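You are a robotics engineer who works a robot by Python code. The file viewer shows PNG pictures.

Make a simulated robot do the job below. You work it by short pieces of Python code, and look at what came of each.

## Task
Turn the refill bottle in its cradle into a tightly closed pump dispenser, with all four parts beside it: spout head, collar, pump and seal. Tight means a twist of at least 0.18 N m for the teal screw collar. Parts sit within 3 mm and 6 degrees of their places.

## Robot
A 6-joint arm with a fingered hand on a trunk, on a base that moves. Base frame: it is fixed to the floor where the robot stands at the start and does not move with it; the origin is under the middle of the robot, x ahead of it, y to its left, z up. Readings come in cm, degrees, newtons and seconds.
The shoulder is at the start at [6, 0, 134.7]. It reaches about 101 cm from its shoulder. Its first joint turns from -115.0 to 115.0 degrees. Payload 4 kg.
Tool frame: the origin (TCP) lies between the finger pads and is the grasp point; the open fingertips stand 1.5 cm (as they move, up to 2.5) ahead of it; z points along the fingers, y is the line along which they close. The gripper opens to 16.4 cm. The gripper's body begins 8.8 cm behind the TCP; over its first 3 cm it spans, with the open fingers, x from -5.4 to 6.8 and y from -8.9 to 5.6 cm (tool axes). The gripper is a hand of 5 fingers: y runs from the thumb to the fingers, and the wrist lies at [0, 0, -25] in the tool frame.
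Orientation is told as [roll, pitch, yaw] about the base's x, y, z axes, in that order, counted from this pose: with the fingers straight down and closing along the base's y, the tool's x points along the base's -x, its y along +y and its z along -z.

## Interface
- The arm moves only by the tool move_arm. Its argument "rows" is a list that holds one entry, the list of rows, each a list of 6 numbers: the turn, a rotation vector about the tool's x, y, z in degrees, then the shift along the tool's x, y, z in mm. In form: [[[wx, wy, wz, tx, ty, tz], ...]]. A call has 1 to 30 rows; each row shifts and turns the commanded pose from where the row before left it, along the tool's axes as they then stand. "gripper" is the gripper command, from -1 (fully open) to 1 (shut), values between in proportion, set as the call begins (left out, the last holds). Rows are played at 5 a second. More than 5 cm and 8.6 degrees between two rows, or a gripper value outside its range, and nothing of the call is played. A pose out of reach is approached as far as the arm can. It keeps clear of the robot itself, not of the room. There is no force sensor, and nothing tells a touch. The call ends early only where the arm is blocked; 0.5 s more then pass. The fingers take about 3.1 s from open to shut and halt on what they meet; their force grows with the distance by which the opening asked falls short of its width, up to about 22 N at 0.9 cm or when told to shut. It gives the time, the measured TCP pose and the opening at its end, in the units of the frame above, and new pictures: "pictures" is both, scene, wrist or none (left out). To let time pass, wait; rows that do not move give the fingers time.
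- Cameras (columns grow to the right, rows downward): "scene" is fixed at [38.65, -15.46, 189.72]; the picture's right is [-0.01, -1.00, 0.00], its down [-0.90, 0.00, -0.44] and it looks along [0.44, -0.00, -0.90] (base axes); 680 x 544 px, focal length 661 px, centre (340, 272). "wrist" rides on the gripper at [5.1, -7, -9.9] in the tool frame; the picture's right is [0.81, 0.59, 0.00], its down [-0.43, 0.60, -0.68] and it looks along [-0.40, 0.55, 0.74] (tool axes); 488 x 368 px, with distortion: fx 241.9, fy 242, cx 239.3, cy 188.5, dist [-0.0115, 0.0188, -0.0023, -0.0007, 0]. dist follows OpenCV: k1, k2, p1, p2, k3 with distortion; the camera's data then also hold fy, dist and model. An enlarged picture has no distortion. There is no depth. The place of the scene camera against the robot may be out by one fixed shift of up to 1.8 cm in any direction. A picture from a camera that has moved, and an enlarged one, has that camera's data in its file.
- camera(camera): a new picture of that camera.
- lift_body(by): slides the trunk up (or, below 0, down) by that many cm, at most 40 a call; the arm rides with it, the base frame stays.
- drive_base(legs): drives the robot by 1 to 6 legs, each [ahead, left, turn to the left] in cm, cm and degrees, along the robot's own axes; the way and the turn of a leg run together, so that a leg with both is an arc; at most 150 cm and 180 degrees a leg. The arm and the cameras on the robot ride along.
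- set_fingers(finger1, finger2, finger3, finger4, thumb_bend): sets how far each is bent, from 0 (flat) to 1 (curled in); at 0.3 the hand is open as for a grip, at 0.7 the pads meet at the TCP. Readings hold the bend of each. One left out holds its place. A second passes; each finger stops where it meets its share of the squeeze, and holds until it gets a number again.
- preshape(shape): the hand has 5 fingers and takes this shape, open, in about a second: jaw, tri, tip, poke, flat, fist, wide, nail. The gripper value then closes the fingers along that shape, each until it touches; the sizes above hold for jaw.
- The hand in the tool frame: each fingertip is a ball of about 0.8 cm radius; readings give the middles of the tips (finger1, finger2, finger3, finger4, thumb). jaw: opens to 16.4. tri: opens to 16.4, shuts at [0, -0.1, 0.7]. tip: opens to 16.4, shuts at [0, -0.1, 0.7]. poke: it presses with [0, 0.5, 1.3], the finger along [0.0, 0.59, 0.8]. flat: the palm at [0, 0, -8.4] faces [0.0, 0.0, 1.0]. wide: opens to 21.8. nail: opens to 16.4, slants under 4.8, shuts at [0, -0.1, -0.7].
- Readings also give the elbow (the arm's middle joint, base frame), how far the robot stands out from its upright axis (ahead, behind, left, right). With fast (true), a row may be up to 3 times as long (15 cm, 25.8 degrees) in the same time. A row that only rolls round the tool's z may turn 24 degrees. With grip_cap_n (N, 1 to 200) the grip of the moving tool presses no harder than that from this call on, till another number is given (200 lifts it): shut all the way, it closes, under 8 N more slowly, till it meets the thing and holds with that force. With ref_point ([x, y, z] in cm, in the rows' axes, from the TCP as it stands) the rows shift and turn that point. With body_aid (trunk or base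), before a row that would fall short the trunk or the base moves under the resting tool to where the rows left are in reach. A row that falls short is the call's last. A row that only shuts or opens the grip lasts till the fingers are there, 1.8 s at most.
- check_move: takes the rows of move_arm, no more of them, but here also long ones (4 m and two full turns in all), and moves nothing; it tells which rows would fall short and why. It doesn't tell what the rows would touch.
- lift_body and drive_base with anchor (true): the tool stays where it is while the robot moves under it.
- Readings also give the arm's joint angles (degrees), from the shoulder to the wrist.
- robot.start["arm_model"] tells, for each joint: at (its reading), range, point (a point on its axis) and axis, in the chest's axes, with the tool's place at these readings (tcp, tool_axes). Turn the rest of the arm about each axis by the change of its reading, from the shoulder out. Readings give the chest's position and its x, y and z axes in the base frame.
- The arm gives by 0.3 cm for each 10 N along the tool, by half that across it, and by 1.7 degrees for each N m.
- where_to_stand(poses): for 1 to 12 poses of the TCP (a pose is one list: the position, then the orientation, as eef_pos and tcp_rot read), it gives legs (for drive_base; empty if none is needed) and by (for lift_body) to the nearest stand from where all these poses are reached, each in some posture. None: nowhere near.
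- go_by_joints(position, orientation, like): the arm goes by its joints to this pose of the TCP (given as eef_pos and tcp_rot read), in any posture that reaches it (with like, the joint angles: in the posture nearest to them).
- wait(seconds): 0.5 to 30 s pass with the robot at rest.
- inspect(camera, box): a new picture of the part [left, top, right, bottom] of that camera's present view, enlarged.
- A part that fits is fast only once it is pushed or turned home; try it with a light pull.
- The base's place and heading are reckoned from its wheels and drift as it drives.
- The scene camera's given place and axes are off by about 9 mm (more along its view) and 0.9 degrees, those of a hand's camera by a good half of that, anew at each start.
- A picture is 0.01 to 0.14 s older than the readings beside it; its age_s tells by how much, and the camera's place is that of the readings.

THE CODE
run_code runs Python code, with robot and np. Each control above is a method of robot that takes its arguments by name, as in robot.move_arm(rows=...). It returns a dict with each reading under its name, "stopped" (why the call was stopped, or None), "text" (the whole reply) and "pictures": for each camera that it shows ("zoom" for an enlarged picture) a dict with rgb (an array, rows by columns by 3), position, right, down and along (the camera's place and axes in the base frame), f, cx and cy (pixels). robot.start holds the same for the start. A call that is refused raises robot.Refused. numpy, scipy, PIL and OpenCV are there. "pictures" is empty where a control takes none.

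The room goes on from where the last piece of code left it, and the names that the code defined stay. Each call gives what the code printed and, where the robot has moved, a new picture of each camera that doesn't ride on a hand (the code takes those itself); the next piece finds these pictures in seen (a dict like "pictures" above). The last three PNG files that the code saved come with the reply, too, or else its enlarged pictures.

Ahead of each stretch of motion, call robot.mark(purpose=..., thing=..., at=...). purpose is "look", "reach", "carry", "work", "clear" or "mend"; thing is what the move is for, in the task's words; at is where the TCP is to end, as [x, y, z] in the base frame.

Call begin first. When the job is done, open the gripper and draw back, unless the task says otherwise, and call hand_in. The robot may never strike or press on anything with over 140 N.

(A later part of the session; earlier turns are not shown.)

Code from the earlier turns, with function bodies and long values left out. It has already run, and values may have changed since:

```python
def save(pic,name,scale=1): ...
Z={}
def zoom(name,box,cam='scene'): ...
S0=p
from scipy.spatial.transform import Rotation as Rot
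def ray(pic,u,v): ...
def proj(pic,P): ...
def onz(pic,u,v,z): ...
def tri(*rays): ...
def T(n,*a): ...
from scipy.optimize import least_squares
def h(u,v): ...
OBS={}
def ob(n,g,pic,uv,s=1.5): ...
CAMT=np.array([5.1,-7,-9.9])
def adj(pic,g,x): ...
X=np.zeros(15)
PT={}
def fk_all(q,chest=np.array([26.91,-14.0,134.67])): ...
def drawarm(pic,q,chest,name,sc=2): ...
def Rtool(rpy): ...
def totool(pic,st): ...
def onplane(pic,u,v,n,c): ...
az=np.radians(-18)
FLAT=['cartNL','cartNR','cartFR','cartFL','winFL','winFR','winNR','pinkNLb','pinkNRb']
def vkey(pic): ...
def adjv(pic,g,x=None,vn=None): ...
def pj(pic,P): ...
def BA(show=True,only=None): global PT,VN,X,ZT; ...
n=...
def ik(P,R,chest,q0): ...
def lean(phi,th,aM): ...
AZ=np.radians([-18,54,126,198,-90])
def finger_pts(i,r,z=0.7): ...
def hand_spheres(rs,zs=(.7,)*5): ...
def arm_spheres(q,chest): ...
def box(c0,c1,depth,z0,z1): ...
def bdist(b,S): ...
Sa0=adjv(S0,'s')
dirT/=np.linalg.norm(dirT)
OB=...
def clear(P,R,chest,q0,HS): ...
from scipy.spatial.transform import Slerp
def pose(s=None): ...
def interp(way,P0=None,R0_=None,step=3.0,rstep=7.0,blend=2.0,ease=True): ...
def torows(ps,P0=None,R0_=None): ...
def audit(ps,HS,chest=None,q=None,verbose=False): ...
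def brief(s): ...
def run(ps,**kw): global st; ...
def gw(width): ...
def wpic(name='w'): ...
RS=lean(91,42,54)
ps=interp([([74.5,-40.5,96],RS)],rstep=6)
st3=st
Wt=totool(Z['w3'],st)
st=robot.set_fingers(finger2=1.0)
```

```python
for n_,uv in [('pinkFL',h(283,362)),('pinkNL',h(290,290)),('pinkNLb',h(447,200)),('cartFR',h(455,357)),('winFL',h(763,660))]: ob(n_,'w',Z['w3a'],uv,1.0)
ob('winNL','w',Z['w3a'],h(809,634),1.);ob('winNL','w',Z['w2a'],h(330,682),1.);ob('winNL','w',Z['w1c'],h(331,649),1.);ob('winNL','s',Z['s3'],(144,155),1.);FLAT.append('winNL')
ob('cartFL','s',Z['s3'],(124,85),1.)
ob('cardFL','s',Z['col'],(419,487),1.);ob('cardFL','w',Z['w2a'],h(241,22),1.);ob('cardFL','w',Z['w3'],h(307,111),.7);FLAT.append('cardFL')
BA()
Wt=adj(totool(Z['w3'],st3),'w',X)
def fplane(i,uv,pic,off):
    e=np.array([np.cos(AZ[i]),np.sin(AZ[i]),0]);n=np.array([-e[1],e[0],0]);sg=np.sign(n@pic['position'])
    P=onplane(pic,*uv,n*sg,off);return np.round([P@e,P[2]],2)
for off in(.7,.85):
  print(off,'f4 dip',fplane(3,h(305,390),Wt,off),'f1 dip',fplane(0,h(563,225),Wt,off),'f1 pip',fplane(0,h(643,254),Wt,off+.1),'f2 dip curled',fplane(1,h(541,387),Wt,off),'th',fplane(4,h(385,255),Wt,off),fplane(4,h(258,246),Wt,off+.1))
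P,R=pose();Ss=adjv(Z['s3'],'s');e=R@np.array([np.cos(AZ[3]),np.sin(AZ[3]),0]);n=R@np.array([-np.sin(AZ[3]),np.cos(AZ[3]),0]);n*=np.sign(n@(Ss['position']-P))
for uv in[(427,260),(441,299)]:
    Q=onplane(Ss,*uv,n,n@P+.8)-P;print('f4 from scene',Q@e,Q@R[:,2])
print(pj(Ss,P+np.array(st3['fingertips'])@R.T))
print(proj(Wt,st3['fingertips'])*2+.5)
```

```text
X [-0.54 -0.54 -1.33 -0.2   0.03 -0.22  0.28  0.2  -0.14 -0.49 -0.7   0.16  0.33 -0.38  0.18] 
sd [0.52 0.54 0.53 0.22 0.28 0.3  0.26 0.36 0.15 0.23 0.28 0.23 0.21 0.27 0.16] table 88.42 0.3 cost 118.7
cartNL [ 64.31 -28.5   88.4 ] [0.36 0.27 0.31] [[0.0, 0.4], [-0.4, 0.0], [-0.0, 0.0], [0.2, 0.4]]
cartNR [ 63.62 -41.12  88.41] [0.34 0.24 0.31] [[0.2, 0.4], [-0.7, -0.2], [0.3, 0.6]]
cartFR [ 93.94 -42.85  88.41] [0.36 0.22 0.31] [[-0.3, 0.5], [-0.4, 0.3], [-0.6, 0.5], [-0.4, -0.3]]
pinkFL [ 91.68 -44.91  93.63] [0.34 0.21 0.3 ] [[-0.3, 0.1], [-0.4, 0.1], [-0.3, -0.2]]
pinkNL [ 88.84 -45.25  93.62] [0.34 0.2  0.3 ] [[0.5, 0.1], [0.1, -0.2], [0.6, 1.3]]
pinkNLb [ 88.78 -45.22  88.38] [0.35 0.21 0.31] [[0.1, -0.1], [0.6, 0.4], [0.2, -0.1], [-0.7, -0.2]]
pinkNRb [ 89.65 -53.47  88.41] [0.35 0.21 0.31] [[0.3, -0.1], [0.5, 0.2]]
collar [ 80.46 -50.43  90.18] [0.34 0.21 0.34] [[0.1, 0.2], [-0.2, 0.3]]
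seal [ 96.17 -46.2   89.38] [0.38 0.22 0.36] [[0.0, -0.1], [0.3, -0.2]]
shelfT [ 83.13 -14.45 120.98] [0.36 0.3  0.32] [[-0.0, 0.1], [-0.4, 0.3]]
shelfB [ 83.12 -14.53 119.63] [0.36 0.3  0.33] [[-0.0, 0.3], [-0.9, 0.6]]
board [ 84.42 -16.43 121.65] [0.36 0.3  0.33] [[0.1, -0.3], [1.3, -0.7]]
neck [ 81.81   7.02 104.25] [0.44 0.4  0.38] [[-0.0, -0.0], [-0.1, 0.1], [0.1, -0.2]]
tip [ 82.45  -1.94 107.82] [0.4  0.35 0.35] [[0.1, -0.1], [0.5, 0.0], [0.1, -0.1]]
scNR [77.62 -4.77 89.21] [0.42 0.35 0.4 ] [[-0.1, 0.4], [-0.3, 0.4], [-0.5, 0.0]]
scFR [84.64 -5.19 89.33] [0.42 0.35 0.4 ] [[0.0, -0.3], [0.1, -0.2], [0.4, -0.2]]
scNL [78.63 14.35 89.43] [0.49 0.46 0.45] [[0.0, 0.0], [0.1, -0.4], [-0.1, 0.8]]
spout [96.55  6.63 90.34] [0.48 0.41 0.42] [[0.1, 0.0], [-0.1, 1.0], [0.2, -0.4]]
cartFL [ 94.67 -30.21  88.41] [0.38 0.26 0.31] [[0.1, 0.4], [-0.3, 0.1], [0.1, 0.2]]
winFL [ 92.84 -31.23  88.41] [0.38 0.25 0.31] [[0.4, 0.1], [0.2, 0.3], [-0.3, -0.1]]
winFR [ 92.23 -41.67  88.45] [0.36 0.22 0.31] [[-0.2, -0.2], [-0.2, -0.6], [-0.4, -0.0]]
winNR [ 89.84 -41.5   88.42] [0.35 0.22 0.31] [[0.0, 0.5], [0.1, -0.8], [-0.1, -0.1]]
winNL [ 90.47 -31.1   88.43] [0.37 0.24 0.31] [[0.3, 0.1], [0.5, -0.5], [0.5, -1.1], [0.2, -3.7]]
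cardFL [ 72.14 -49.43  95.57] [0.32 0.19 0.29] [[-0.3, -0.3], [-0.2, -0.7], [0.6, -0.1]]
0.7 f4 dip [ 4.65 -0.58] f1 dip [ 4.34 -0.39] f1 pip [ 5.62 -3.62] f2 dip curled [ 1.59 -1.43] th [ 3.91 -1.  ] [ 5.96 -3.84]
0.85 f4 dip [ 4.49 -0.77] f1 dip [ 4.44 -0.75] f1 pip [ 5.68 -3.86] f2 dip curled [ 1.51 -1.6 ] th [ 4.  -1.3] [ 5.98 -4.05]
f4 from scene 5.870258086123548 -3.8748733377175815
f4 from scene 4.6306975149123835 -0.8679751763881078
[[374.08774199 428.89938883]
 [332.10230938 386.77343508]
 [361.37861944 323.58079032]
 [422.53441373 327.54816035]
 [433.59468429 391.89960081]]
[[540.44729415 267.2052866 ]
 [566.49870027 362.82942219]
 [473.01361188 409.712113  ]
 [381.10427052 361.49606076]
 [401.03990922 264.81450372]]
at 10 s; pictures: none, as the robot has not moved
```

```python
FLAT.remove('cardFL');OBS['winNL'].pop()
BA()
def finger_pts(i,r,z=0.7):
    if z<0: pl=[[4.6,-9.2],[4.4,-3.9],[1.3,-2.3],[-.5,-2.2]]
    else:
        pl=[[4.6,-9.2],[np.interp(r,[.8,2.87,9],[4.6,5.75,7.5]),np.interp(r,[.8,2.87,9],[-3.7,-3.8,-4.3])],[np.interp(r,[.8,2.87,9],[2.6,4.45,8.7]),np.interp(r,[.8,2.87,9],[-.6,-.75,-1.3])],[r,z]]
    pl=np.array(pl);out=[]
    for j,(a,c) in enumerate(zip(pl[:-1],pl[1:])):
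        for s in np.linspace(0,1,7): p=a+(c-a)*s; out.append([p[0]*np.cos(AZ[i]),p[0]*np.sin(AZ[i]),p[1],[.97,.88,.84][j]])
    return np.array(out)
def mkobs():
    global Sa0,OB,dirT
    Sa0=adjv(S0,'s');zs=PT['shelfT'][2]
    shR=onz(Sa0,680,195,zs);dirT=(shR-PT['shelfT']);dirT[2]=0;dirT/=np.linalg.norm(dirT)
    wallM=onz(adjv(Z['shelfL'],'s'),140,369,ZT);wW=onz(adjv(Z['w3a'],'w'),*h(380,465),ZT);print('wall',wallM,wW,'wall x at seal',[w_[0]+dirT[0]/dirT[1]*(PT['seal'][1]-w_[1]) for w_ in(wallM,wW)])
    zp=PT['pinkFL'][2]
    OB=dict(shelf=box(PT['shelfT'],PT['shelfT']+dirT*80,25,PT['shelfB'][2],135),wall=box(wallM-dirT*80,wallM+dirT*80,10,0,200),
      pink=box(PT['pinkFL'],PT['pinkFL']+PT['pinkNRb']-PT['pinkNLb'],-2.87,ZT,zp),table=box([62,40],[55,-90],50,ZT-3,ZT))
    for nm,a,b_,dep,zt in [('purple',(361,252),(380,212),-2.9,zp),('black',(318,282),(393,284),-12,ZT+9),('orange',(582,292),(622,325),2.9,zp),('green',(262,202),(296,232),2.9,zp),('card',(563,336),(610,338),-5.5,PT['cardFL'][2])]:
        OB[nm]=box(onz(Sa0,*a,zt),onz(Sa0,*b_,zt),dep,ZT,zt)
mkobs()
seal=PT['seal'].copy();print('corner rel',PT['pinkFL']-seal)
for rr in(2.87,2.6,2.33):
  HS=hand_spheres([rr,-1.5,2.87,2.87,2.87],[.7,-.4,.7,.7,.7])
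  for phi in(80,84,88):
    for th in(42,50):
        R=lean(phi,th,54);P=np.r_[seal[:2],ZT+1.0]-R@np.array([.71*np.cos(AZ[1]),.71*np.sin(AZ[1]),.7])
        q,e,c=clear(P,R,np.array([26.81,-13.91,92]),[20,50,0,45,0,70,-120],HS);print(rr,phi,th,np.round(q),round(e,2),{k:v for k,v in c.items() if v<6})
```

```text
X [-0.74 -0.54 -1.14 -0.22  0.04 -0.5   0.21  0.18 -0.19 -0.32 -0.62 -0.06  0.2  -0.41  0.19] 
sd [0.5  0.54 0.51 0.22 0.28 0.29 0.24 0.34 0.15 0.22 0.28 0.22 0.2  0.27 0.16] table 88.23 0.28 cost 11.9
cartNL [ 64.24 -28.64  88.22] [0.34 0.26 0.29] [[-0.1, 0.2], [-0.4, -0.0], [0.1, 0.0], [0.1, 0.2]]
cartNR [ 63.59 -41.31  88.24] [0.32 0.23 0.29] [[-0.1, 0.4], [-0.6, -0.2], [0.1, 0.2]]
cartFR [ 94.04 -42.94  88.23] [0.34 0.21 0.29] [[-0.3, 0.4], [-0.4, 0.3], [-0.7, 0.3], [-0.1, -0.3]]
pinkFL [ 91.76 -44.99  93.54] [0.32 0.19 0.28] [[-0.1, 0.1], [-0.2, 0.2], [-0.1, -0.1]]
pinkNL [ 88.9  -45.34  93.54] [0.32 0.19 0.29] [[0.7, 0.0], [0.2, -0.1], [0.9, 1.3]]
pinkNLb [ 88.87 -45.34  88.21] [0.33 0.2  0.29] [[0.1, -0.2], [0.5, 0.4], [0.1, -0.4], [-0.3, -0.1]]
pinkNRb [ 89.8  -53.63  88.22] [0.33 0.2  0.29] [[0.2, -0.1], [0.4, -0.0]]
collar [ 80.53 -50.59  90.07] [0.32 0.2  0.33] [[0.1, 0.2], [-0.2, 0.3]]
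seal [ 96.3  -46.28  89.23] [0.36 0.21 0.34] [[0.0, -0.2], [0.3, -0.2]]
shelfT [ 83.08 -14.4  120.87] [0.34 0.29 0.31] [[-0.0, 0.2], [-0.5, 0.3]]
shelfB [ 83.08 -14.48 119.52] [0.34 0.29 0.31] [[-0.1, 0.3], [-0.9, 0.7]]
board [ 84.39 -16.38 121.55] [0.34 0.28 0.31] [[0.1, -0.3], [1.1, -0.7]]
neck [ 81.68   7.14 103.99] [0.42 0.38 0.36] [[-0.0, -0.0], [-0.1, 0.1], [0.1, -0.2]]
tip [ 82.35  -1.86 107.61] [0.38 0.34 0.33] [[0.1, -0.1], [0.4, 0.0], [0.1, -0.1]]
scNR [77.51 -4.76 88.93] [0.4  0.33 0.38] [[-0.0, 0.3], [-0.2, 0.4], [-0.5, -0.0]]
scFR [84.57 -5.16 89.05] [0.41 0.33 0.38] [[0.0, -0.3], [0.2, -0.2], [0.5, -0.2]]
scNL [78.46 14.45 89.07] [0.47 0.44 0.43] [[0.1, -0.0], [0.2, -0.4], [-0.1, 0.7]]
spout [96.48  6.77 90.01] [0.47 0.39 0.4 ] [[0.1, -0.0], [-0.1, 1.0], [0.2, -0.4]]
cartFL [ 94.71 -30.24  88.22] [0.36 0.24 0.29] [[0.1, 0.3], [-0.2, 0.1], [0.1, 0.2]]
winFL [ 92.91 -31.26  88.22] [0.36 0.24 0.29] [[0.3, 0.3], [0.2, 0.6], [-0.3, -0.4]]
winFR [ 92.33 -41.75  88.27] [0.34 0.21 0.29] [[-0.2, -0.4], [-0.2, -0.7], [-0.5, -0.1]]
winNR [ 89.93 -41.6   88.23] [0.33 0.21 0.29] [[-0.0, 0.3], [0.0, -0.9], [-0.2, -0.1]]
winNL [ 90.61 -31.11  88.22] [0.35 0.23 0.29] [[-0.0, 0.2], [-0.0, -0.0], [-0.0, -0.3]]
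cardFL [ 72.12 -49.55  95.65] [0.3  0.19 0.27] [[-0.1, -0.4], [0.3, -0.3], [0.0, -0.1]]
wall [104.21747723 -13.24566018  88.22770041] [102.70982469 -43.62973575  88.22770041] wall x at seal [np.float64(102.53608195857792), np.float64(102.57496464129878)]
corner rel [-4.54044636  1.29256127  4.31591951]
2.87 80 42 [ 13.  46.   0.  57. -43.  78. -48.] 0.0 {'shelf': 3.55, 'wall': -0.64, 'pink': 0.2, 'table': 0.04}
2.87 80 50 [ 11.  47.   0.  59. -51.  79. -43.] 0.0 {'shelf': 4.96, 'wall': -0.68, 'pink': 0.24, 'table': 0.02}
2.87 84 42 [ 14.  44.   0.  61. -44.  74. -50.] 0.0 {'shelf': 3.17, 'wall': -0.41, 'pink': -0.1, 'table': 0.04}
2.87 84 50 [ 11.  44.   0.  64. -52.  75. -44.] 0.0 {'shelf': 4.58, 'wall': -0.42, 'pink': -0.04, 'table': 0.02}
2.87 88 42 [ 14.  41.   0.  65. -44.  71. -52.] 0.0 {'shelf': 2.91, 'wall': -0.15, 'pink': -0.4, 'table': 0.04}
2.87 88 50 [ 12.  41.   0.  68. -53.  71. -45.] 0.0 {'shelf': 4.34, 'wall': -0.14, 'pink': -0.34, 'table': 0.02}
2.6 80 42 [ 13.  46.   0.  57. -43.  78. -48.] 0.0 {'shelf': 3.55, 'wall': -0.64, 'pink': 0.27, 'table': 0.04}
2.6 80 50 [ 11.  47.   0.  59. -51.  79. -43.] 0.0 {'shelf': 4.96, 'wall': -0.68, 'pink': 0.33, 'table': 0.02}
2.6 84 42 [ 14.  44.   0.  61. -44.  74. -50.] 0.0 {'shelf': 3.17, 'wall': -0.41, 'pink': -0.01, 'table': 0.04}
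2.6 84 50 [ 11.  44.   0.  64. -52.  75. -44.] 0.0 {'shelf': 4.58, 'wall': -0.42, 'pink': 0.05, 'table': 0.02}
2.6 88 42 [ 14.  41.   0.  65. -44.  71. -52.] 0.0 {'shelf': 2.91, 'wall': -0.15, 'pink': -0.24, 'table': 0.04}
2.6 88 50 [ 12.  41.   0.  68. -53.  71. -45.] 0.0 {'shelf': 4.34, 'wall': -0.14, 'pink': -0.21, 'table': 0.02}
2.33 80 42 [ 13.  46.   0.  57. -43.  78. -48.] 0.0 {'shelf': 3.55, 'wall': -0.64, 'pink': 0.29, 'table': 0.04}
2.33 80 50 [ 11.  47.   0.  59. -51.  79. -43.] 0.0 {'shelf': 4.96, 'wall': -0.68, 'pink': 0.43, 'table': 0.02}
2.33 84 42 [ 14.  44.   0.  61. -44.  74. -50.] 0.0 {'shelf': 3.17, 'wall': -0.41, 'pink': 0.14, 'table': 0.04}
2.33 84 50 [ 11.  44.   0.  64. -52.  75. -44.] 0.0 {'shelf': 4.58, 'wall': -0.42, 'pink': 0.18, 'table': 0.02}
2.33 88 42 [ 14.  41.   0.  65. -44.  71. -52.] 0.0 {'shelf': 2.91, 'wall': -0.15, 'pink': -0.05, 'table': 0.04}
2.33 88 50 [ 12.  41.   0.  68. -53.  71. -45.] 0.0 {'shelf': 4.34, 'wall': -0.14, 'pink': -0.02, 'table': 0.02}
at 10 s; pictures: none, as the robot has not moved
```

```python
def pinch_pose(C,phi,th,aM,rho=3.76):
    R=lean(phi,th,aM);a=np.radians(aM);d=rho*np.cos(np.radians(36))
    return np.array(C)-R@np.array([d*np.cos(a),d*np.sin(a),.7]),R
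for nm,aM,HS in [('f1f2 curl',18,hand_spheres([4.1,4.1,-1,-1,-1],[.7,.7,-1,-1,-1])),('f1f2 shut',18,hand_spheres([4.1,4.1,.8,.8,.8])),('th f1',-54,hand_spheres([4.1,-1,-1,-1,4.1],[.7,-1,-1,-1,.7]))]:
  for phi in(92,98,105,112):
    for th in(32,40):
        P,R=pinch_pose(np.r_[seal[:2],ZT+1.0],phi,th,aM)
        q,e,c=clear(P,R,np.array([26.81,-13.91,90]),[20,50,0,45,0,70,-120],HS);print(nm,phi,th,np.round(q),round(e,2),{k:v for k,v in c.items() if v<6})
```

```text
f1f2 curl 92 32 [ 19.  41.   0.  56. -31.  73. -32.] 0.0 {'shelf': 1.08, 'wall': 0.84, 'pink': 0.56, 'table': 0.01}
f1f2 curl 92 40 [ 16.  39.   0.  62. -41.  70. -25.] 0.0 {'shelf': 2.29, 'wall': 0.97, 'pink': 0.59, 'table': -0.02}
f1f2 curl 98 32 [ 19.  39.   0.  60. -31.  68. -37.] 0.0 {'shelf': 1.12, 'wall': 0.91, 'pink': 0.29, 'table': 0.01}
f1f2 curl 98 40 [ 17.  36.   0.  67. -40.  64. -29.] 0.0 {'shelf': 2.12, 'wall': 1.07, 'pink': 0.32, 'table': -0.02}
f1f2 curl 105 32 [ 20.  36.   0.  64. -29.  63. -43.] 0.0 {'shelf': 1.15, 'wall': 0.88, 'pink': -0.08, 'table': 0.01}
f1f2 curl 105 40 [ 17.  33.   0.  71. -40.  58. -34.] 0.0 {'shelf': 2.21, 'wall': 1.15, 'pink': -0.03, 'table': -0.02}
f1f2 curl 112 32 [ 20.  34.   0.  67. -27.  59. -50.] 0.0 {'shelf': 1.2, 'wall': 0.92, 'pink': -0.5, 'table': 0.01}
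f1f2 curl 112 40 [ 18.  31.   0.  75. -38.  52. -40.] 0.0 {'shelf': 2.4, 'wall': 1.29, 'pink': -0.41, 'table': -0.02}
f1f2 shut 92 32 [ 19.  41.   0.  56. -31.  73. -32.] 0.0 {'shelf': 1.08, 'wall': 0.78, 'pink': -0.02, 'table': 0.01}
f1f2 shut 92 40 [ 16.  39.   0.  62. -41.  70. -25.] 0.0 {'shelf': 2.29, 'wall': 0.85, 'pink': 0.13, 'table': -0.02}
f1f2 shut 98 32 [ 19.  39.   0.  60. -31.  68. -37.] 0.0 {'shelf': 1.12, 'wall': 0.69, 'pink': 0.17, 'table': 0.01}
f1f2 shut 98 40 [ 17.  36.   0.  67. -40.  64. -29.] 0.0 {'shelf': 2.12, 'wall': 0.85, 'pink': 0.24, 'table': -0.02}
f1f2 shut 105 32 [ 20.  36.   0.  64. -29.  63. -43.] 0.0 {'shelf': 1.15, 'wall': 0.65, 'pink': -0.08, 'table': 0.01}
f1f2 shut 105 40 [ 17.  33.   0.  71. -40.  58. -34.] 0.0 {'shelf': 2.21, 'wall': 0.92, 'pink': -0.03, 'table': -0.02}
f1f2 shut 112 32 [ 20.  34.   0.  67. -27.  59. -50.] 0.0 {'shelf': 1.2, 'wall': 0.68, 'pink': -0.5, 'table': 0.01}
f1f2 shut 112 40 [ 18.  31.   0.  75. -38.  52. -40.] 0.0 {'shelf': 2.4, 'wall': 1.04, 'pink': -0.41, 'table': -0.02}
th f1 92 32 [ 19.  41.   0.  56. -31.  73.  40.] 0.0 {'shelf': 1.08, 'wall': 0.87, 'pink': 0.56, 'table': 0.01}
th f1 92 40 [ 16.  39.   0.  62. -41.  70.  47.] 0.0 {'shelf': 2.29, 'wall': 0.99, 'pink': 0.59, 'table': -0.02, 'purple': 5.76}
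th f1 98 32 [ 19.  39.   0.  60. -31.  68.  35.] 0.0 {'shelf': 1.12, 'wall': 0.91, 'pink': 0.29, 'table': 0.01}
th f1 98 40 [ 17.  36.   0.  67. -40.  64.  43.] 0.0 {'shelf': 2.12, 'wall': 1.07, 'pink': 0.32, 'table': -0.02, 'purple': 5.55}
th f1 105 32 [ 20.  36.   0.  64. -29.  63.  29.] 0.0 {'shelf': 1.15, 'wall': 0.88, 'pink': -0.08, 'table': 0.01}
th f1 105 40 [ 17.  33.   0.  71. -40.  58.  38.] 0.0 {'shelf': 2.21, 'wall': 1.15, 'pink': -0.03, 'table': -0.02, 'purple': 5.88}
th f1 112 32 [ 20.  34.   0.  67. -27.  59.  22.] 0.0 {'shelf': 1.2, 'wall': 0.92, 'pink': -0.5, 'table': 0.01}
th f1 112 40 [ 18.  31.   0.  75. -38.  52.  32.] 0.0 {'shelf': 2.4, 'wall': 1.29, 'pink': -0.41, 'table': -0.02}
at 10 s; pictures: none, as the robot has not moved
```

```python
# height of the black box from two views
ob('blackFRb','w',Z['w2a'],h(606,670),2);ob('blackFRb','w',Z['w1c'],h(586,636),2)
Pb,e=tri(ray(adjv(Z['w2b'],'w'),*h(556,228)),ray(adjv(Z['w1c'],'w'),*h(591,722)),ray(Sa0,393,284));print('black top corner',Pb,e);OBS.pop('blackFRb')
OB['black']=box(onz(Sa0,318,282,Pb[2]),onz(Sa0,393,284,Pb[2]),-12,ZT,Pb[2])
HSs=hand_spheres([4.2,-1,-1,-1,4.2],[.7,-1,-1,-1,.7])
PH,TH=91,40
def C2(c,phi=None,th=None): return pinch_pose(c,PH if phi is None else phi,TH if th is None else th,-54)
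way=[C2([88,-39.5,ZT+3.5],91,42),C2([95.5,-40,ZT+2.6],93,42),C2([seal[0],seal[1]+2,ZT+2.0],92,41),C2([seal[0],seal[1],ZT+1])]
for cz in(90,86):
    ch=np.array([26.85,-13.86,cz]);q0,_=ik(*pose(),ch,st['joint angles']);print(cz,q0)
    ps=interp(way,step=2.5,rstep=8);audit(ps,HSs,ch,q0,verbose=cz==86)
```

```text
black top corner [ 80.37151184 -24.5013126   95.43115519] [0.06, 0.14, 0.19]
90 [ 13.37380194  -0.58269127   0.         111.42219966 -45.79111329  65.164556   -49.97677278]
21 rows; clear {'shelf': -0.46, 'wall': 0.9, 'pink': 0.62, 'table': -0.07, 'purple': 0.93, 'black': 1.67, 'card': 5.65} qmin [ 11.   0.   0.  61. -46.  65. -46.] qmax [ 16.  40.   0. 111. -41.  71.  57.] qend [ 16.  40.   0.  61. -41.  71.  48.]
86 [ 13.37334264  -1.98714555   0.         107.15446926 -44.10330561  69.18141004 -54.32324365]
[ 75.1 -40.5  96.1] [ 13.  -1.   0. 106. -44.  69. -50.] 0.0 {}
[ 76.  -40.6  95.9] [ 13.   0.   0. 105. -44.  69. -42.] 0.0 {'shelf': 3.23}
[ 77.  -40.7  95.8] [ 13.   2.   0. 103. -44.  70. -35.] 0.0 {'shelf': 2.39}
[ 77.9 -40.7  95.7] [ 13.   3.   0. 102. -44.  70. -27.] 0.0 {'shelf': 1.6}
[ 78.9 -40.8  95.5] [ 12.   5.   0. 100. -44.  70. -19.] 0.0 {'shelf': 0.89, 'table': 3.71}
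[ 79.9 -40.8  95.4] [ 12.   7.   0.  98. -44.  70. -11.] 0.0 {'shelf': 0.28, 'table': 3.37}
[ 80.8 -40.9  95.3] [ 12.   8.   0.  97. -44.  70.  -4.] 0.0 {'shelf': -0.17, 'table': 3.08}
[ 81.8 -40.9  95.1] [ 12.  10.   0.  95. -44.  71.   4.] 0.0 {'shelf': -0.41, 'table': 2.83}
[ 82.7 -41.   95. ] [ 12.  11.   0.  93. -44.  71.  12.] 0.0 {'shelf': -0.39, 'table': 2.63, 'black': 3.45}
[ 83.7 -41.   94.9] [ 12.  13.   0.  91. -44.  71.  19.] 0.0 {'shelf': -0.27, 'table': 2.48, 'black': 2.62}
[ 84.6 -41.1  94.7] [ 11.  14.   0.  90. -44.  71.  27.] 0.0 {'shelf': -0.14, 'table': 2.38, 'black': 1.92}
[ 85.6 -41.2  94.6] [ 11.  16.   0.  88. -44.  72.  35.] 0.0 {'shelf': -0.01, 'table': 2.33, 'black': 1.67}
[ 86.6 -41.2  94.5] [ 11.  18.   0.  86. -43.  72.  42.] 0.0 {'shelf': 0.12, 'table': 2.33, 'purple': 3.89, 'black': 2.88}
[ 87.6 -41.3  94.3] [ 11.  19.   0.  83. -43.  73.  50.] 0.0 {'shelf': 0.26, 'table': 2.37, 'purple': 3.04}
[ 89.3 -41.4  94.1] [ 11.  22.   0.  80. -43.  73.  53.] 0.0 {'shelf': 0.46, 'table': 2.27, 'purple': 2.23}
[ 91.5 -41.5  93.9] [ 11.  26.   0.  75. -43.  74.  52.] 0.0 {'shelf': 0.73, 'table': 2.01, 'purple': 1.51}
[ 93.8 -41.8  93.6] [ 11.  30.   0.  70. -43.  74.  50.] 0.0 {'shelf': 1.02, 'wall': 3.95, 'table': 1.72, 'purple': 0.93}
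[ 95.4 -42.8  93.3] [ 11.  33.   0.  65. -42.  75.  49.] 0.0 {'shelf': 1.29, 'wall': 2.33, 'pink': 3.39, 'table': 1.42, 'purple': 1.77}
[ 96.1 -44.8  92.9] [ 13.  36.   0.  61. -41.  75.  47.] 0.0 {'shelf': 1.56, 'wall': 1.48, 'pink': 1.97, 'table': 1.04, 'purple': 3.07}
[ 96.3 -47.1  92.3] [ 15.  38.   0.  58. -40.  75.  45.] 0.0 {'shelf': 2.01, 'wall': 1.01, 'pink': 1.05, 'table': 0.45}
[ 96.3 -48.2  91.7] [ 16.  39.   0.  56. -40.  75.  44.] 0.0 {'shelf': 2.43, 'wall': 0.9, 'pink': 0.62, 'table': -0.07}
21 rows; clear {'shelf': -0.41, 'wall': 0.9, 'pink': 0.62, 'table': -0.07, 'purple': 0.93, 'black': 1.67, 'card': 5.65} qmin [ 11.  -1.   0.  56. -44.  69. -50.] qmax [ 16.  39.   0. 106. -40.  75.  53.] qend [ 16.  39.   0.  56. -40.  75.  44.]
at 10 s; pictures: none, as the robot has not moved
```

```python
way=[C2([84,-41.8,ZT+3.0],92,48),C2([91,-42.3,ZT+2.4],93,47),C2([95.7,-42.6,ZT+2.2],93,45)]
for cz in(91,88):
    ch=np.array([26.85,-13.86,cz]);q0,_=ik(*pose(),ch,st['joint angles']);print(cz,q0)
    ps=interp(way,step=2.5,rstep=8);audit(ps,HSs,ch,q0,verbose=cz==88)
```

```text
91 [ 13.37391294  -0.13065843   0.         112.39552868 -46.27666945  64.17493039 -48.84186491]
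20 rows; clear {'shelf': 1.39, 'wall': 1.9, 'pink': 1.76, 'table': 1.11, 'purple': 1.41, 'black': 1.02, 'card': 5.53} qmin [ 12.   0.   0.  70. -53.  62. -45.] qmax [ 13.  35.   0. 112. -46.  69.  64.] qend [ 12.  35.   0.  70. -47.  69.  55.]
88 [ 13.37357513  -1.36535914   0.         109.36330805 -44.89801354  67.16211066 -52.18628842]
[ 74.9 -40.6  96.1] [ 13.  -1.   0. 109. -45.  67. -48.] 0.0 {}
[ 75.6 -40.8  95.9] [ 13.  -0.   0. 108. -45.  66. -40.] 0.0 {'shelf': 3.79}
[ 76.3 -41.   95.7] [ 13.   1.   0. 108. -46.  66. -32.] 0.0 {'shelf': 3.38}
[ 76.9 -41.2  95.6] [ 13.   2.   0. 107. -46.  65. -24.] 0.0 {'shelf': 2.98, 'table': 3.94}
[ 77.6 -41.4  95.4] [ 13.   3.   0. 106. -47.  65. -16.] 0.0 {'shelf': 2.61, 'table': 3.52}
[ 78.3 -41.6  95.3] [ 13.   4.   0. 106. -48.  65.  -8.] 0.0 {'shelf': 2.26, 'table': 3.13}
[ 79.  -41.8  95.1] [ 13.   5.   0. 105. -48.  65.   0.] 0.0 {'shelf': 1.96, 'table': 2.8}
[ 79.6 -42.   95. ] [ 13.   6.   0. 104. -49.  65.   8.] 0.0 {'shelf': 1.71, 'table': 2.51}
[ 80.3 -42.2  94.8] [ 13.   7.   0. 103. -49.  65.  17.] 0.0 {'shelf': 1.54, 'table': 2.27, 'black': 3.49}
[ 81.  -42.4  94.7] [ 13.   9.   0. 102. -50.  65.  25.] 0.0 {'shelf': 1.46, 'table': 2.08, 'black': 2.58}
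[ 81.7 -42.6  94.5] [ 13.  10.   0. 101. -51.  65.  33.] 0.0 {'shelf': 1.48, 'table': 1.95, 'black': 1.84}
[ 82.3 -42.8  94.4] [ 12.  11.   0. 100. -51.  65.  41.] 0.0 {'shelf': 1.61, 'table': 1.87, 'black': 1.32}
[ 83.  -43.   94.2] [ 12.  12.   0.  98. -51.  65.  49.] 0.0 {'shelf': 1.85, 'table': 1.84, 'black': 1.02}
[ 83.8 -43.2  94. ] [ 12.  14.   0.  97. -52.  66.  56.] 0.0 {'shelf': 2.11, 'table': 1.86, 'black': 1.61}
[ 85.3 -43.4  93.9] [ 12.  16.   0.  94. -52.  66.  60.] 0.0 {'shelf': 2.3, 'pink': 3.12, 'table': 1.8, 'purple': 3.7, 'black': 3.36}
[ 87.5 -43.6  93.7] [ 12.  20.   0.  89. -51.  67.  59.] 0.0 {'shelf': 2.41, 'pink': 2.64, 'table': 1.61, 'purple': 3.06}
[ 89.8 -43.8  93.4] [ 12.  24.   0.  84. -50.  68.  58.] 0.0 {'shelf': 2.51, 'pink': 2.33, 'table': 1.41, 'purple': 2.35}
[ 92.2 -44.   93.3] [ 12.  28.   0.  78. -49.  69.  56.] 0.0 {'shelf': 2.5, 'pink': 2.03, 'table': 1.26, 'purple': 1.7}
[ 94.6 -44.2  93.1] [ 12.  32.   0.  71. -47.  71.  53.] 0.0 {'shelf': 2.36, 'wall': 3.09, 'pink': 1.76, 'table': 1.16, 'purple': 1.41}
[ 95.8 -44.3  93.1] [ 12.  34.   0.  67. -46.  72.  52.] 0.0 {'shelf': 2.29, 'wall': 1.9, 'pink': 2.06, 'table': 1.11, 'purple': 1.87}
20 rows; clear {'shelf': 1.46, 'wall': 1.9, 'pink': 1.76, 'table': 1.11, 'purple': 1.41, 'black': 1.02, 'card': 5.53} qmin [ 12.  -1.   0.  67. -52.  65. -48.] qmax [ 13.  34.   0. 109. -45.  72.  60.] qend [ 12.  34.   0.  67. -46.  72.  52.]
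at 10 s; pictures: none, as the robot has not moved
```

```python
ch=np.array([26.85,-13.86,89.]);q0,_=ik(*pose(),ch,st['joint angles'])
RL=lean(182,48,-54);PL=np.array([80,-38.5,96])
ps=interp([(PL,RL)],rstep=7.5);HSl=hand_spheres([2.9,-1,2.9,2.9,2.9],[.7,-1,.7,.7,.7])
q1=audit(ps,HSl,ch,q0,verbose=True)
def wcam(P,R):
    q=dict(Z['w3']);t=totool(Z['w3'],st3);q['position']=P+R@CAMT
    for k in('right','down','along'): q[k]=R@t[k]
    return q
print(proj(wcam(PL,RL),[[103.5,-16,115],[103,-22,115],[103,-30,115],[103,-36,115],[103,-22,119]])*2)
ps2=interp([C2([86,-42.3,ZT+2.8],105,48),C2([91,-42.3,ZT+2.4],93,47),C2([95.7,-42.6,ZT+2.2],93,45)],PL,RL,step=2.5,rstep=7.5);audit(ps2,HSs,ch,q1,verbose=True)
```

```text
[ 74.9 -40.4  96.1] [ 14.  -2.   0. 110. -43.  64. -52.] 0.0 {}
[ 75.4 -40.2  96.1] [ 17.  -4.   0. 111. -37.  60. -54.] 0.0 {}
[ 75.9 -40.   96.1] [ 20.  -5.   0. 111. -30.  55. -57.] 0.0 {}
[ 76.5 -39.8  96.1] [ 22.  -6.   0. 112. -22.  51. -61.] 0.0 {}
[ 77.  -39.6  96.1] [ 25.  -7.   0. 113. -13.  47. -66.] 0.0 {}
[ 77.6 -39.4  96.1] [ 28.  -8.   0. 114.  -4.  44. -72.] 0.0 {}
[ 78.1 -39.2  96. ] [ 32.  -9.   0. 115.   8.  41. -80.] 0.0 {}
[ 78.6 -39.   96. ] [ 35.  -9.   0. 116.  20.  40. -89.] 0.0 {}
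[ 79.2 -38.8  96. ] [ 37.  -8.   0. 117.  32.  39. -98.] 0.0 {}
[ 79.7 -38.6  96. ] [  40.   -8.    0.  119.   45.   40. -107.] 0.0 {}
[ 80.  -38.5  96. ] [  41.   -7.    0.  120.   51.   41. -111.] 0.0 {}
11 rows; clear {'shelf': 4.9, 'table': 4.71, 'black': 7.1, 'card': 6.27} qmin [  14.   -9.    0.  110.  -43.   39. -111.] qmax [ 41.  -2.   0. 120.  51.  64. -52.] qend [  41.   -7.    0.  120.   51.   41. -111.]
[[755.58571004 612.66594825]
 [682.67778388 617.10113344]
 [579.15100947 618.91351486]
 [500.46084308 620.28502067]
 [682.3638892  668.91953737]]
[ 80.3 -38.7  95.9] [  40.   -8.    0.  120.   49.   38. -107.] 0.0 {'table': 3.84}
[ 80.9 -39.2  95.7] [ 37.  -9.   0. 121.  44.  31. -96.] 0.0 {'table': 3.63}
[ 81.5 -39.7  95.5] [ 34.  -9.   0. 122.  35.  24. -81.] 0.0 {'table': 3.43}
[ 82.  -40.2  95.3] [ 31.  -8.   0. 122.  18.  20. -59.] 0.0 {'table': 3.22}
[ 82.6 -40.7  95.1] [ 28.  -7.   0. 121.  -5.  18. -30.] 0.0 {'table': 3.02}
[ 83.2 -41.1  94.9] [ 24.  -5.   0. 119. -26.  21.  -3.] 0.0 {'table': 2.81}
[ 83.8 -41.6  94.7] [ 22.  -3.   0. 117. -40.  25.  17.] 0.0 {'table': 2.61}
[ 84.4 -42.1  94.5] [ 19.  -0.   0. 115. -48.  31.  30.] 0.0 {'table': 2.4, 'black': 3.69}
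[ 85.  -42.6  94.3] [ 17.   3.   0. 111. -52.  38.  39.] 0.0 {'table': 2.2, 'black': 2.93}
[ 85.5 -43.1  94.1] [ 15.   7.   0. 107. -54.  44.  46.] 0.0 {'shelf': 3.45, 'table': 2.0, 'black': 2.39}
[ 86.3 -43.5  93.9] [ 14.  11.   0. 102. -54.  51.  51.] 0.0 {'shelf': 2.47, 'pink': 3.49, 'table': 1.79, 'black': 2.09}
[ 87.8 -43.8  93.6] [ 13.  16.   0.  95. -53.  57.  55.] 0.0 {'shelf': 2.47, 'pink': 2.82, 'table': 1.59, 'black': 3.6}
[ 90.  -43.9  93.4] [ 12.  23.   0.  87. -51.  64.  57.] 0.0 {'shelf': 2.53, 'pink': 2.34, 'table': 1.4, 'purple': 2.74}
[ 92.3 -44.   93.3] [ 12.  28.   0.  79. -49.  68.  57.] 0.0 {'shelf': 2.49, 'pink': 2.01, 'table': 1.26, 'purple': 1.69}
[ 94.6 -44.2  93.1] [ 12.  32.   0.  72. -47.  70.  54.] 0.0 {'shelf': 2.33, 'wall': 3.07, 'pink': 1.76, 'table': 1.16, 'purple': 1.42}
[ 95.8 -44.3  93.1] [ 12.  34.   0.  68. -46.  71.  53.] 0.0 {'shelf': 2.26, 'wall': 1.9, 'pink': 2.06, 'table': 1.11, 'purple': 1.87}
16 rows; clear {'shelf': 2.26, 'wall': 1.9, 'pink': 1.76, 'table': 1.11, 'purple': 1.42, 'black': 2.09, 'card': 6.7} qmin [  12.   -9.    0.   68.  -54.   18. -107.] qmax [ 40.  34.   0. 122.  49.  71.  57.] qend [ 12.  34.   0.  68. -46.  71.  53.]
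at 10 s; pictures: none, as the robot has not moved
```

```python
robot.mark(purpose='reach',thing='seal',at=list(st['eef_pos']))
st=robot.lift_body(by=-26,anchor=True);brief(st)
RL=lean(200,49,-54);PL=np.array([80,-38.5,96])
ps=interp([(PL,RL)],rstep=7.5);audit(ps,HSl)
print(proj(wcam(PL,RL),[[103.5,-16,115],[103,-22,115],[103,-30,115],[103,-36,115],[103,-22,119]])*2)
robot.mark(purpose='look',thing='room under the shelf, on the way to the seal',at=PL.tolist())
run(ps);st5=st
wpic('w5');zoom('w5a',[130,220,320,350],'wrist');save(Z['w5a'],'w5a.png',2)
```

```text
{'time': 14.5, 'eef_pos': [74.38, -40.43, 96.08], 'tcp_rot': [-36.3, -23.2, -27.1], 'grip_width': 1.89, 'bend': [0.6, 1.0, 0.6, 0.6, 0.6], 'joint angles': [13.7, -1.5, 0.0, 110.7, -45.3, 66.1, -51.3], 'chest position': [26.8, -13.79, 88.78], 'stopped': None}
tips [[2.74, -0.83, 0.7], [-1.24, -1.73, -4.69], [-1.76, 2.33, 0.69], [-2.69, -0.94, 0.67], [-0.03, -2.95, 0.69]]
11 rows; clear {'shelf': 5.22, 'pink': 7.8, 'table': 4.66, 'black': 7.08, 'card': 4.15} qmin [  15.   -7.    0.  110.  -42.   48. -129.] qmax [ 46.   0.   0. 112.  54.  64. -54.] qend [  46.    0.    0.  112.   54.   58. -129.]
[[623.46599774 574.50528965]
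 [568.04433644 587.47074528]
 [479.60898056 603.38912499]
 [404.48535129 616.81867821]
 [567.6304468  633.59320598]]
{'time': 17.9, 'eef_pos': [80.03, -38.69, 95.93], 'tcp_rot': [43.0, -26.2, -44.9], 'grip_width': 1.89, 'bend': [0.6, 1.0, 0.6, 0.6, 0.6], 'joint angles': [46.8, 0.3, 0.0, 112.1, 54.6, 58.0, -128.9], 'chest position': [26.79, -13.83, 88.79], 'stopped': None}
tips [[2.74, -0.83, 0.7], [-1.24, -1.73, -4.69], [-1.76, 2.33, 0.69], [-2.69, -0.94, 0.67], [-0.03, -2.95, 0.69]]
err [ 0.03 -0.19 -0.07] [ 0.13  0.06 -0.36]
w5a {'position': array([ 67.82, -43.21,  95.89]), 'right': array([-0.3356,  0.942 ,  0.0015]), 'down': array([-0.0279, -0.0115,  0.9996]), 'along': array([0.9415, 0.3355, 0.0301]), 'f': np.float64(619.2), 'cx': np.float64(280.3), 'cy': np.float64(-62.1), 'age_s': np.float64(0.027), 'rgb': (372, 488, 3)}
at 18 s; pictures: scene, w5.png, w5a.png
```

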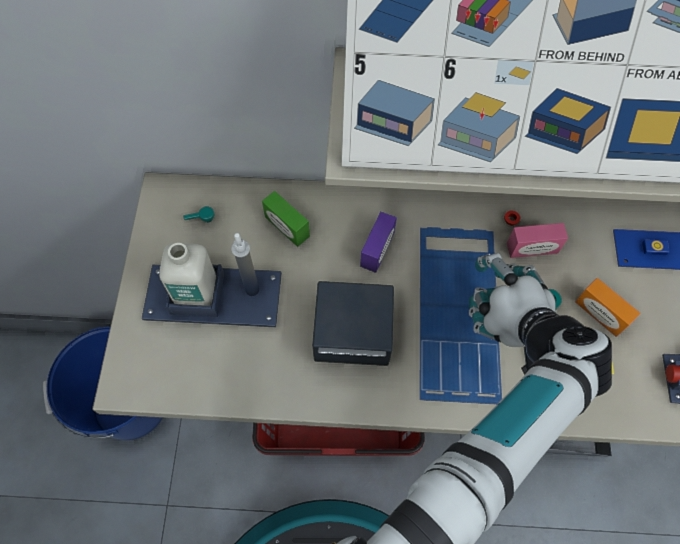

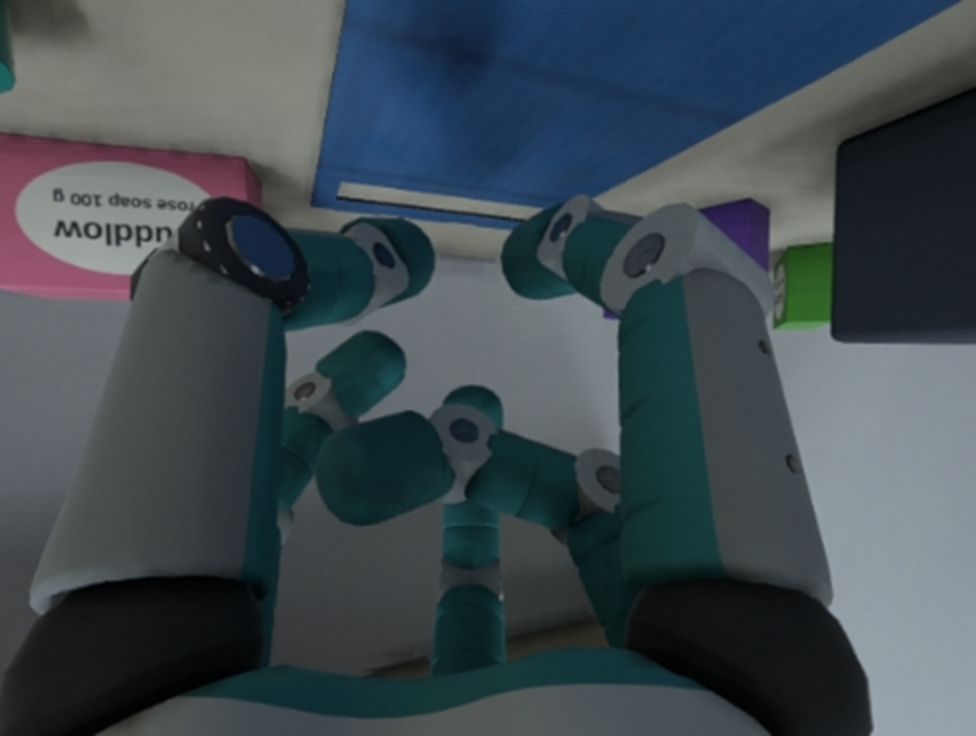

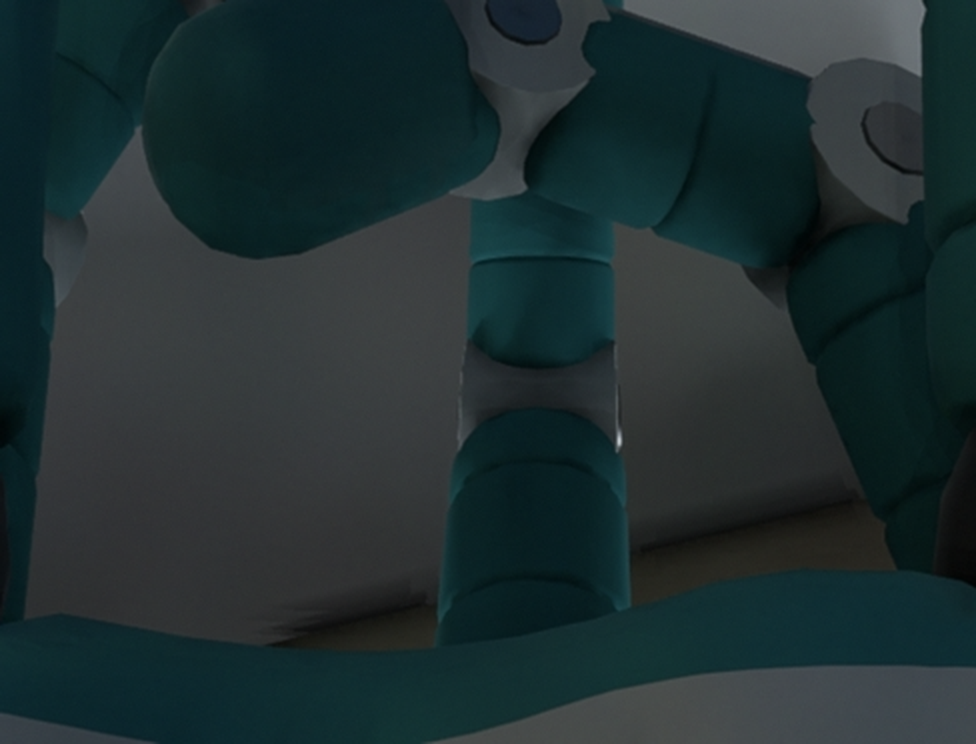

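```python
nW=np.array([-dirT[1],dirT[0],0]);cW=nW@(OB['wall']['c']-5*nW)
for uv in[(700,540),(840,502),(350,625)]: print('shelf/wall line',onplane(adjv(Z['w5a'],'w'),*h(*uv),nW,cW))
for n_,uv in [('cartFR',h(310,206)),('winFR',h(336,199)),('winNR',h(339,182)),('pinkNLb',h(245,158))]: ob(n_,'w',Z['w5'],uv,.6)
BA(only=['seal','pinkFL','shelfB','neck','cartFR','winFR','winNR','pinkNLb']);blk=OB['black'];mkobs();OB['black']=blk;seal=PT['seal'].copy()
ps2=interp([C2([86.5,-42.2,ZT+2.9],107,48),C2([91,-42.3,ZT+2.5],93,47),C2([95.4,-42.6,ZT+2.3],93,45)],step=2.2,rstep=7.5);audit(ps2,HSs)
```

```text
shelf/wall line [103.57275726 -25.91218079 119.16125657]
shelf/wall line [103.84804354 -20.50375607 119.01353245]
shelf/wall line [102.98679767 -37.42426291 119.17775563]
X [-0.88 -0.45 -1.23 -0.21  0.1  -0.5   0.32  0.07 -0.18 -0.25 -0.67 -0.07  0.2  -0.38  0.19] 
sd [0.46 0.5  0.42 0.22 0.26 0.28 0.17 0.17 0.14 0.2  0.26 0.21 0.19 0.26 0.16] table 88.08 0.14 cost 14.3
cartFR [ 93.96 -42.99  88.08] [0.21 0.15 0.15] [[-0.3, 0.4], [-0.4, 0.3], [-0.6, 0.2], [-0.1, -0.2], [-0.0, 0.0]]
pinkFL [ 91.67 -45.04  93.4 ] [0.18 0.14 0.14] [[-0.1, 0.1], [-0.2, 0.2], [-0.1, -0.1]]
pinkNLb [ 88.8  -45.39  88.05] [0.19 0.15 0.14] [[-0.2, -0.1], [0.5, 0.3], [0.1, -0.5], [-0.1, -0.2], [-0.3, 0.4]]
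seal [ 96.22 -46.34  89.08] [0.23 0.16 0.24] [[0.0, -0.2], [0.3, -0.2]]
shelfB [ 82.98 -14.48 119.38] [0.26 0.22 0.18] [[-0.1, 0.3], [-0.9, 0.6]]
neck [ 81.6    7.15 103.82] [0.35 0.3  0.23] [[-0.0, -0.0], [-0.1, 0.1], [0.1, -0.2]]
winFR [ 92.24 -41.8   88.13] [0.2  0.15 0.15] [[-0.2, -0.4], [-0.2, -0.6], [-0.5, -0.1], [-0.1, -0.1]]
winNR [ 89.83 -41.66  88.11] [0.2  0.15 0.15] [[-0.2, 0.3], [-0.1, -0.9], [0.3, -0.2], [1.3, -0.3]]
wall [104.14131137 -13.28004121  88.08288139] [102.62576933 -43.69345783  88.08288139] wall x at seal [np.float64(102.4627513880682), np.float64(102.49140482228078)]
18 rows; clear {'shelf': 2.2, 'wall': 2.13, 'pink': 1.8, 'table': 1.21, 'purple': 1.44, 'black': 2.23, 'card': 4.72} qmin [  12.   -6.    0.   69.  -54.   18. -126.] qmax [ 46.  34.   0. 120.  55.  71.  57.] qend [ 12.  34.   0.  69. -46.  71.  53.]
at 18 s; pictures: none, as the robot has not moved
```

```python
robot.mark(purpose='reach',thing='seal',at=np.round(ps2[-1][0],1).tolist())
st=robot.set_fingers(finger1=0.53,thumb_bend=0.535,finger3=0.88,finger4=0.88);brief(st)
run(ps2);st6=st
wpic('w6');zoom('w6a',[170,50,310,155],'wrist');save(Z['w6a'],'w6a.png',2)
```

```text
{'time': 19.1, 'eef_pos': [80.03, -38.68, 95.91], 'tcp_rot': [43.0, -26.2, -44.9], 'grip_width': 3.52, 'bend': [0.53, 1.0, 0.76, 0.76, 0.53], 'joint angles': [46.8, 0.3, 0.0, 112.1, 54.7, 58.0, -129.0], 'chest position': [26.79, -13.83, 88.79], 'stopped': None}
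tips [[4.05, -1.37, 0.69], [-1.24, -1.73, -4.69], [0.22, 0.57, -0.53], [-0.03, -0.59, -0.52], [0.01, -4.38, 0.7]]
{'time': 23.5, 'eef_pos': [95.59, -44.14, 93.07], 'tcp_rot': [39.2, -24.6, -149.8], 'grip_width': 3.53, 'bend': [0.53, 1.0, 0.78, 0.79, 0.53], 'joint angles': [11.7, 33.4, 0.0, 69.8, -46.8, 70.3, 53.4], 'chest position': [26.85, -13.78, 88.86], 'stopped': None}
tips [[4.05, -1.37, 0.69], [-1.24, -1.73, -4.69], [0.67, 0.4, -0.93], [0.43, -0.58, -1.09], [0.01, -4.38, 0.7]]
err [0.1  0.11 0.04] [-0.2  -0.07  0.1 ]
w6a {'position': array([ 95.08, -31.06,  94.01]), 'right': array([0.9985, 0.054 , 0.0026]), 'down': array([-0.0006, -0.0389,  0.9993]), 'along': array([ 0.0541, -0.9978, -0.0387]), 'f': np.float64(843.0), 'cx': np.float64(241.3), 'cy': np.float64(485.1), 'age_s': np.float64(0.017), 'rgb': (372, 488, 3)}
at 23 s; pictures: scene, w6.png, w6a.png
```

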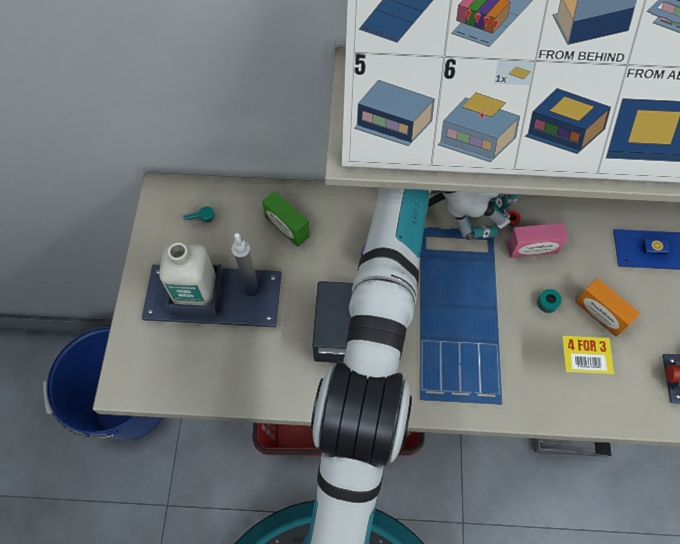

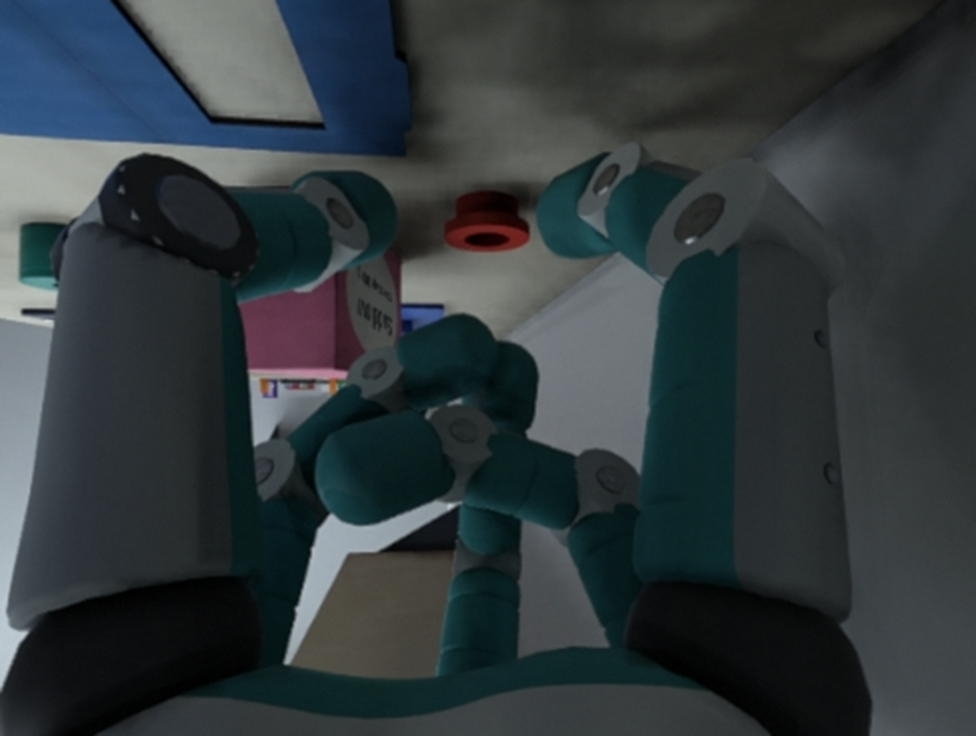

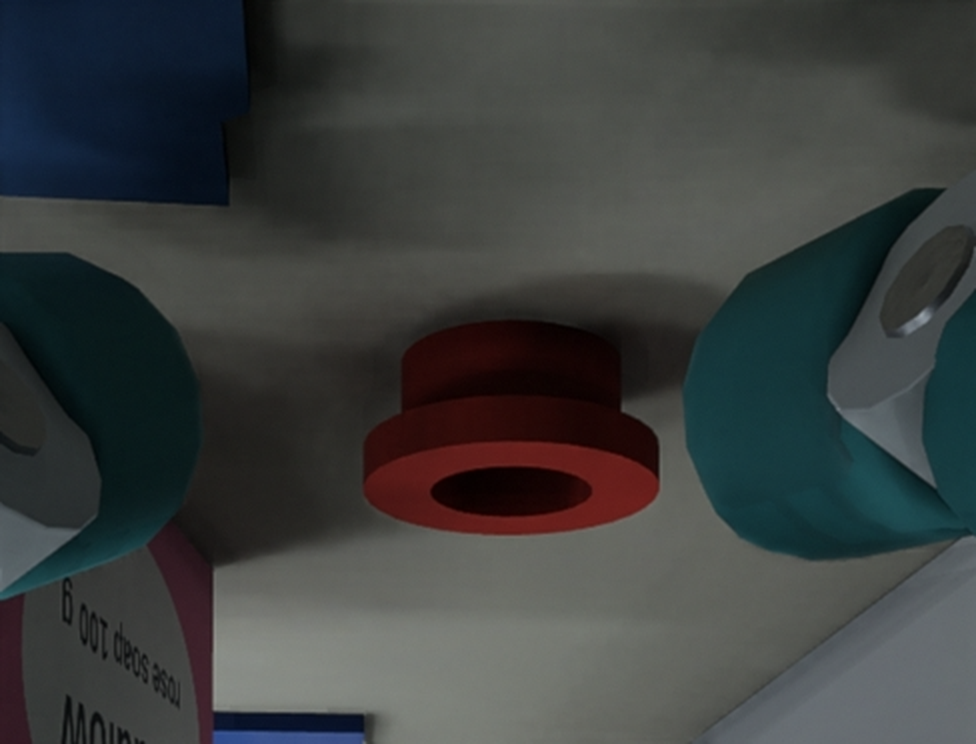

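```python
def circ(C,r,n=180,ax=None):
    t=np.linspace(0,2*np.pi,n,endpoint=False)
    if ax is None: return np.array(C)+r*np.stack([np.cos(t),np.sin(t),0*t],1)
    ax=np.array(ax)/np.linalg.norm(ax);a=np.cross(ax,[1,0,0.]);a/=np.linalg.norm(a);b=np.cross(ax,a)
    return np.array(C)+r*(np.outer(np.cos(t),a)+np.outer(np.sin(t),b))
def bb(pic,C,r,sc=2,ax=None):
    u=(pj(pic,circ(C,r,ax=ax))+.5)*sc-.5;return np.array([u[:,0].min(),u[:,0].max(),u[:,1].min(),u[:,1].max()])
ob('seal','w',Z['w6a'],h(511,491.5),1.0);ob('cartFR','w',Z['w6a'],h(229,205),1.5);ob('pinkFLb','w',Z['w3a'],h(432,265),1.5);ob('pinkFL','w',Z['w6'],h(336,368),.7);ob('winFR','w',Z['w6'],h(326,127),.7);ob('winNR','w',Z['w6'],h(213,123),.7)
OBS.pop('pinkFLb')
BA(only=['seal','pinkFL','shelfB','neck','cartFR','winFR','winNR','pinkNLb'])
Wa=adjv(Z['w6a'],'w');sy=PT['seal'][1]
def res(p):
    x,y,z,rf,tf,H,rp,rh=p
    return np.r_[bb(Wa,[x,y,z],rf)-[363,660,441,535],bb(Wa,[x,y,z],rh)-[430,592,466,517],bb(Wa,[x,y,z-tf],rf)[2]-395,bb(Wa,[x,y,z-H],rp)[:3]-[401,621,320],(y-sy)*30]
o=least_squares(res,[96.2,-46.3,89.1,1.4,.4,1.2,1.05,.75]);print('seal fit',np.round(o.x,3),np.round(o.fun,1),'table',o.x[2]-o.x[5]);SF=o.x
P,R=pose();tips=P+np.array(st['fingertips'])@R.T;print(tips[[0,4]]);print((pj(Wa,tips[[0,4]])+.5)*2)
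```

```text
X [-0.78 -0.33 -1.21 -0.22  0.17 -0.5   0.28  0.12 -0.16 -0.21 -0.7  -0.06  0.21 -0.36  0.19] 
sd [0.43 0.46 0.4  0.19 0.24 0.26 0.12 0.14 0.12 0.18 0.24 0.2  0.18 0.25 0.16] table 88.1 0.14 cost 15.8
cartFR [ 94.   -43.03  88.13] [0.09 0.09 0.14] [[-0.0, 0.5], [-0.3, 0.3], [-0.7, 0.3], [-0.4, -0.1], [-0.0, 0.3], [0.0, -0.6]]
pinkFL [ 91.77 -45.08  93.38] [0.08 0.08 0.12] [[-0.1, -0.1], [-0.5, 0.0], [0.3, -0.3], [-0.2, 0.1]]
pinkNLb [ 88.86 -45.43  88.06] [0.09 0.08 0.14] [[-0.2, -0.1], [0.5, 0.3], [0.1, -0.6], [-0.1, -0.2], [-0.3, 0.4]]
seal [ 96.25 -46.37  89.15] [0.09 0.09 0.14] [[0.1, -0.1], [0.4, -0.1], [0.0, -0.0]]
shelfB [ 83.07 -14.46 119.37] [0.19 0.19 0.18] [[-0.1, 0.3], [-0.9, 0.6]]
neck [ 81.7    7.14 103.79] [0.28 0.27 0.21] [[-0.0, -0.0], [-0.1, 0.1], [0.1, -0.2]]
winFR [ 92.33 -41.83  88.1 ] [0.09 0.09 0.14] [[-0.1, -0.5], [-0.2, -0.6], [-1.2, -0.1], [-0.1, -0.4], [0.1, 0.5]]
winNR [ 89.89 -41.69  88.13] [0.09 0.09 0.13] [[-0.2, 0.3], [-0.0, -0.9], [0.3, -0.2], [1.3, -0.3], [0.0, -0.1]]
seal fit [ 96.254 -46.365  89.155   1.373   0.394   1.189   1.022   0.751] [-0.  -0.3 -0.1  0.8  0.3  0.1 -0.6  0.   0.   0.   0.  -0.   0. ] table 87.96656709570378
[[ 97.95402853 -42.04028909  90.11059411]
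 [ 92.92188098 -42.27749139  90.05558421]]
[[800.64924709 432.04842147]
 [ 55.46148824 426.25624658]]
at 23 s; pictures: none, as the robot has not moved
```

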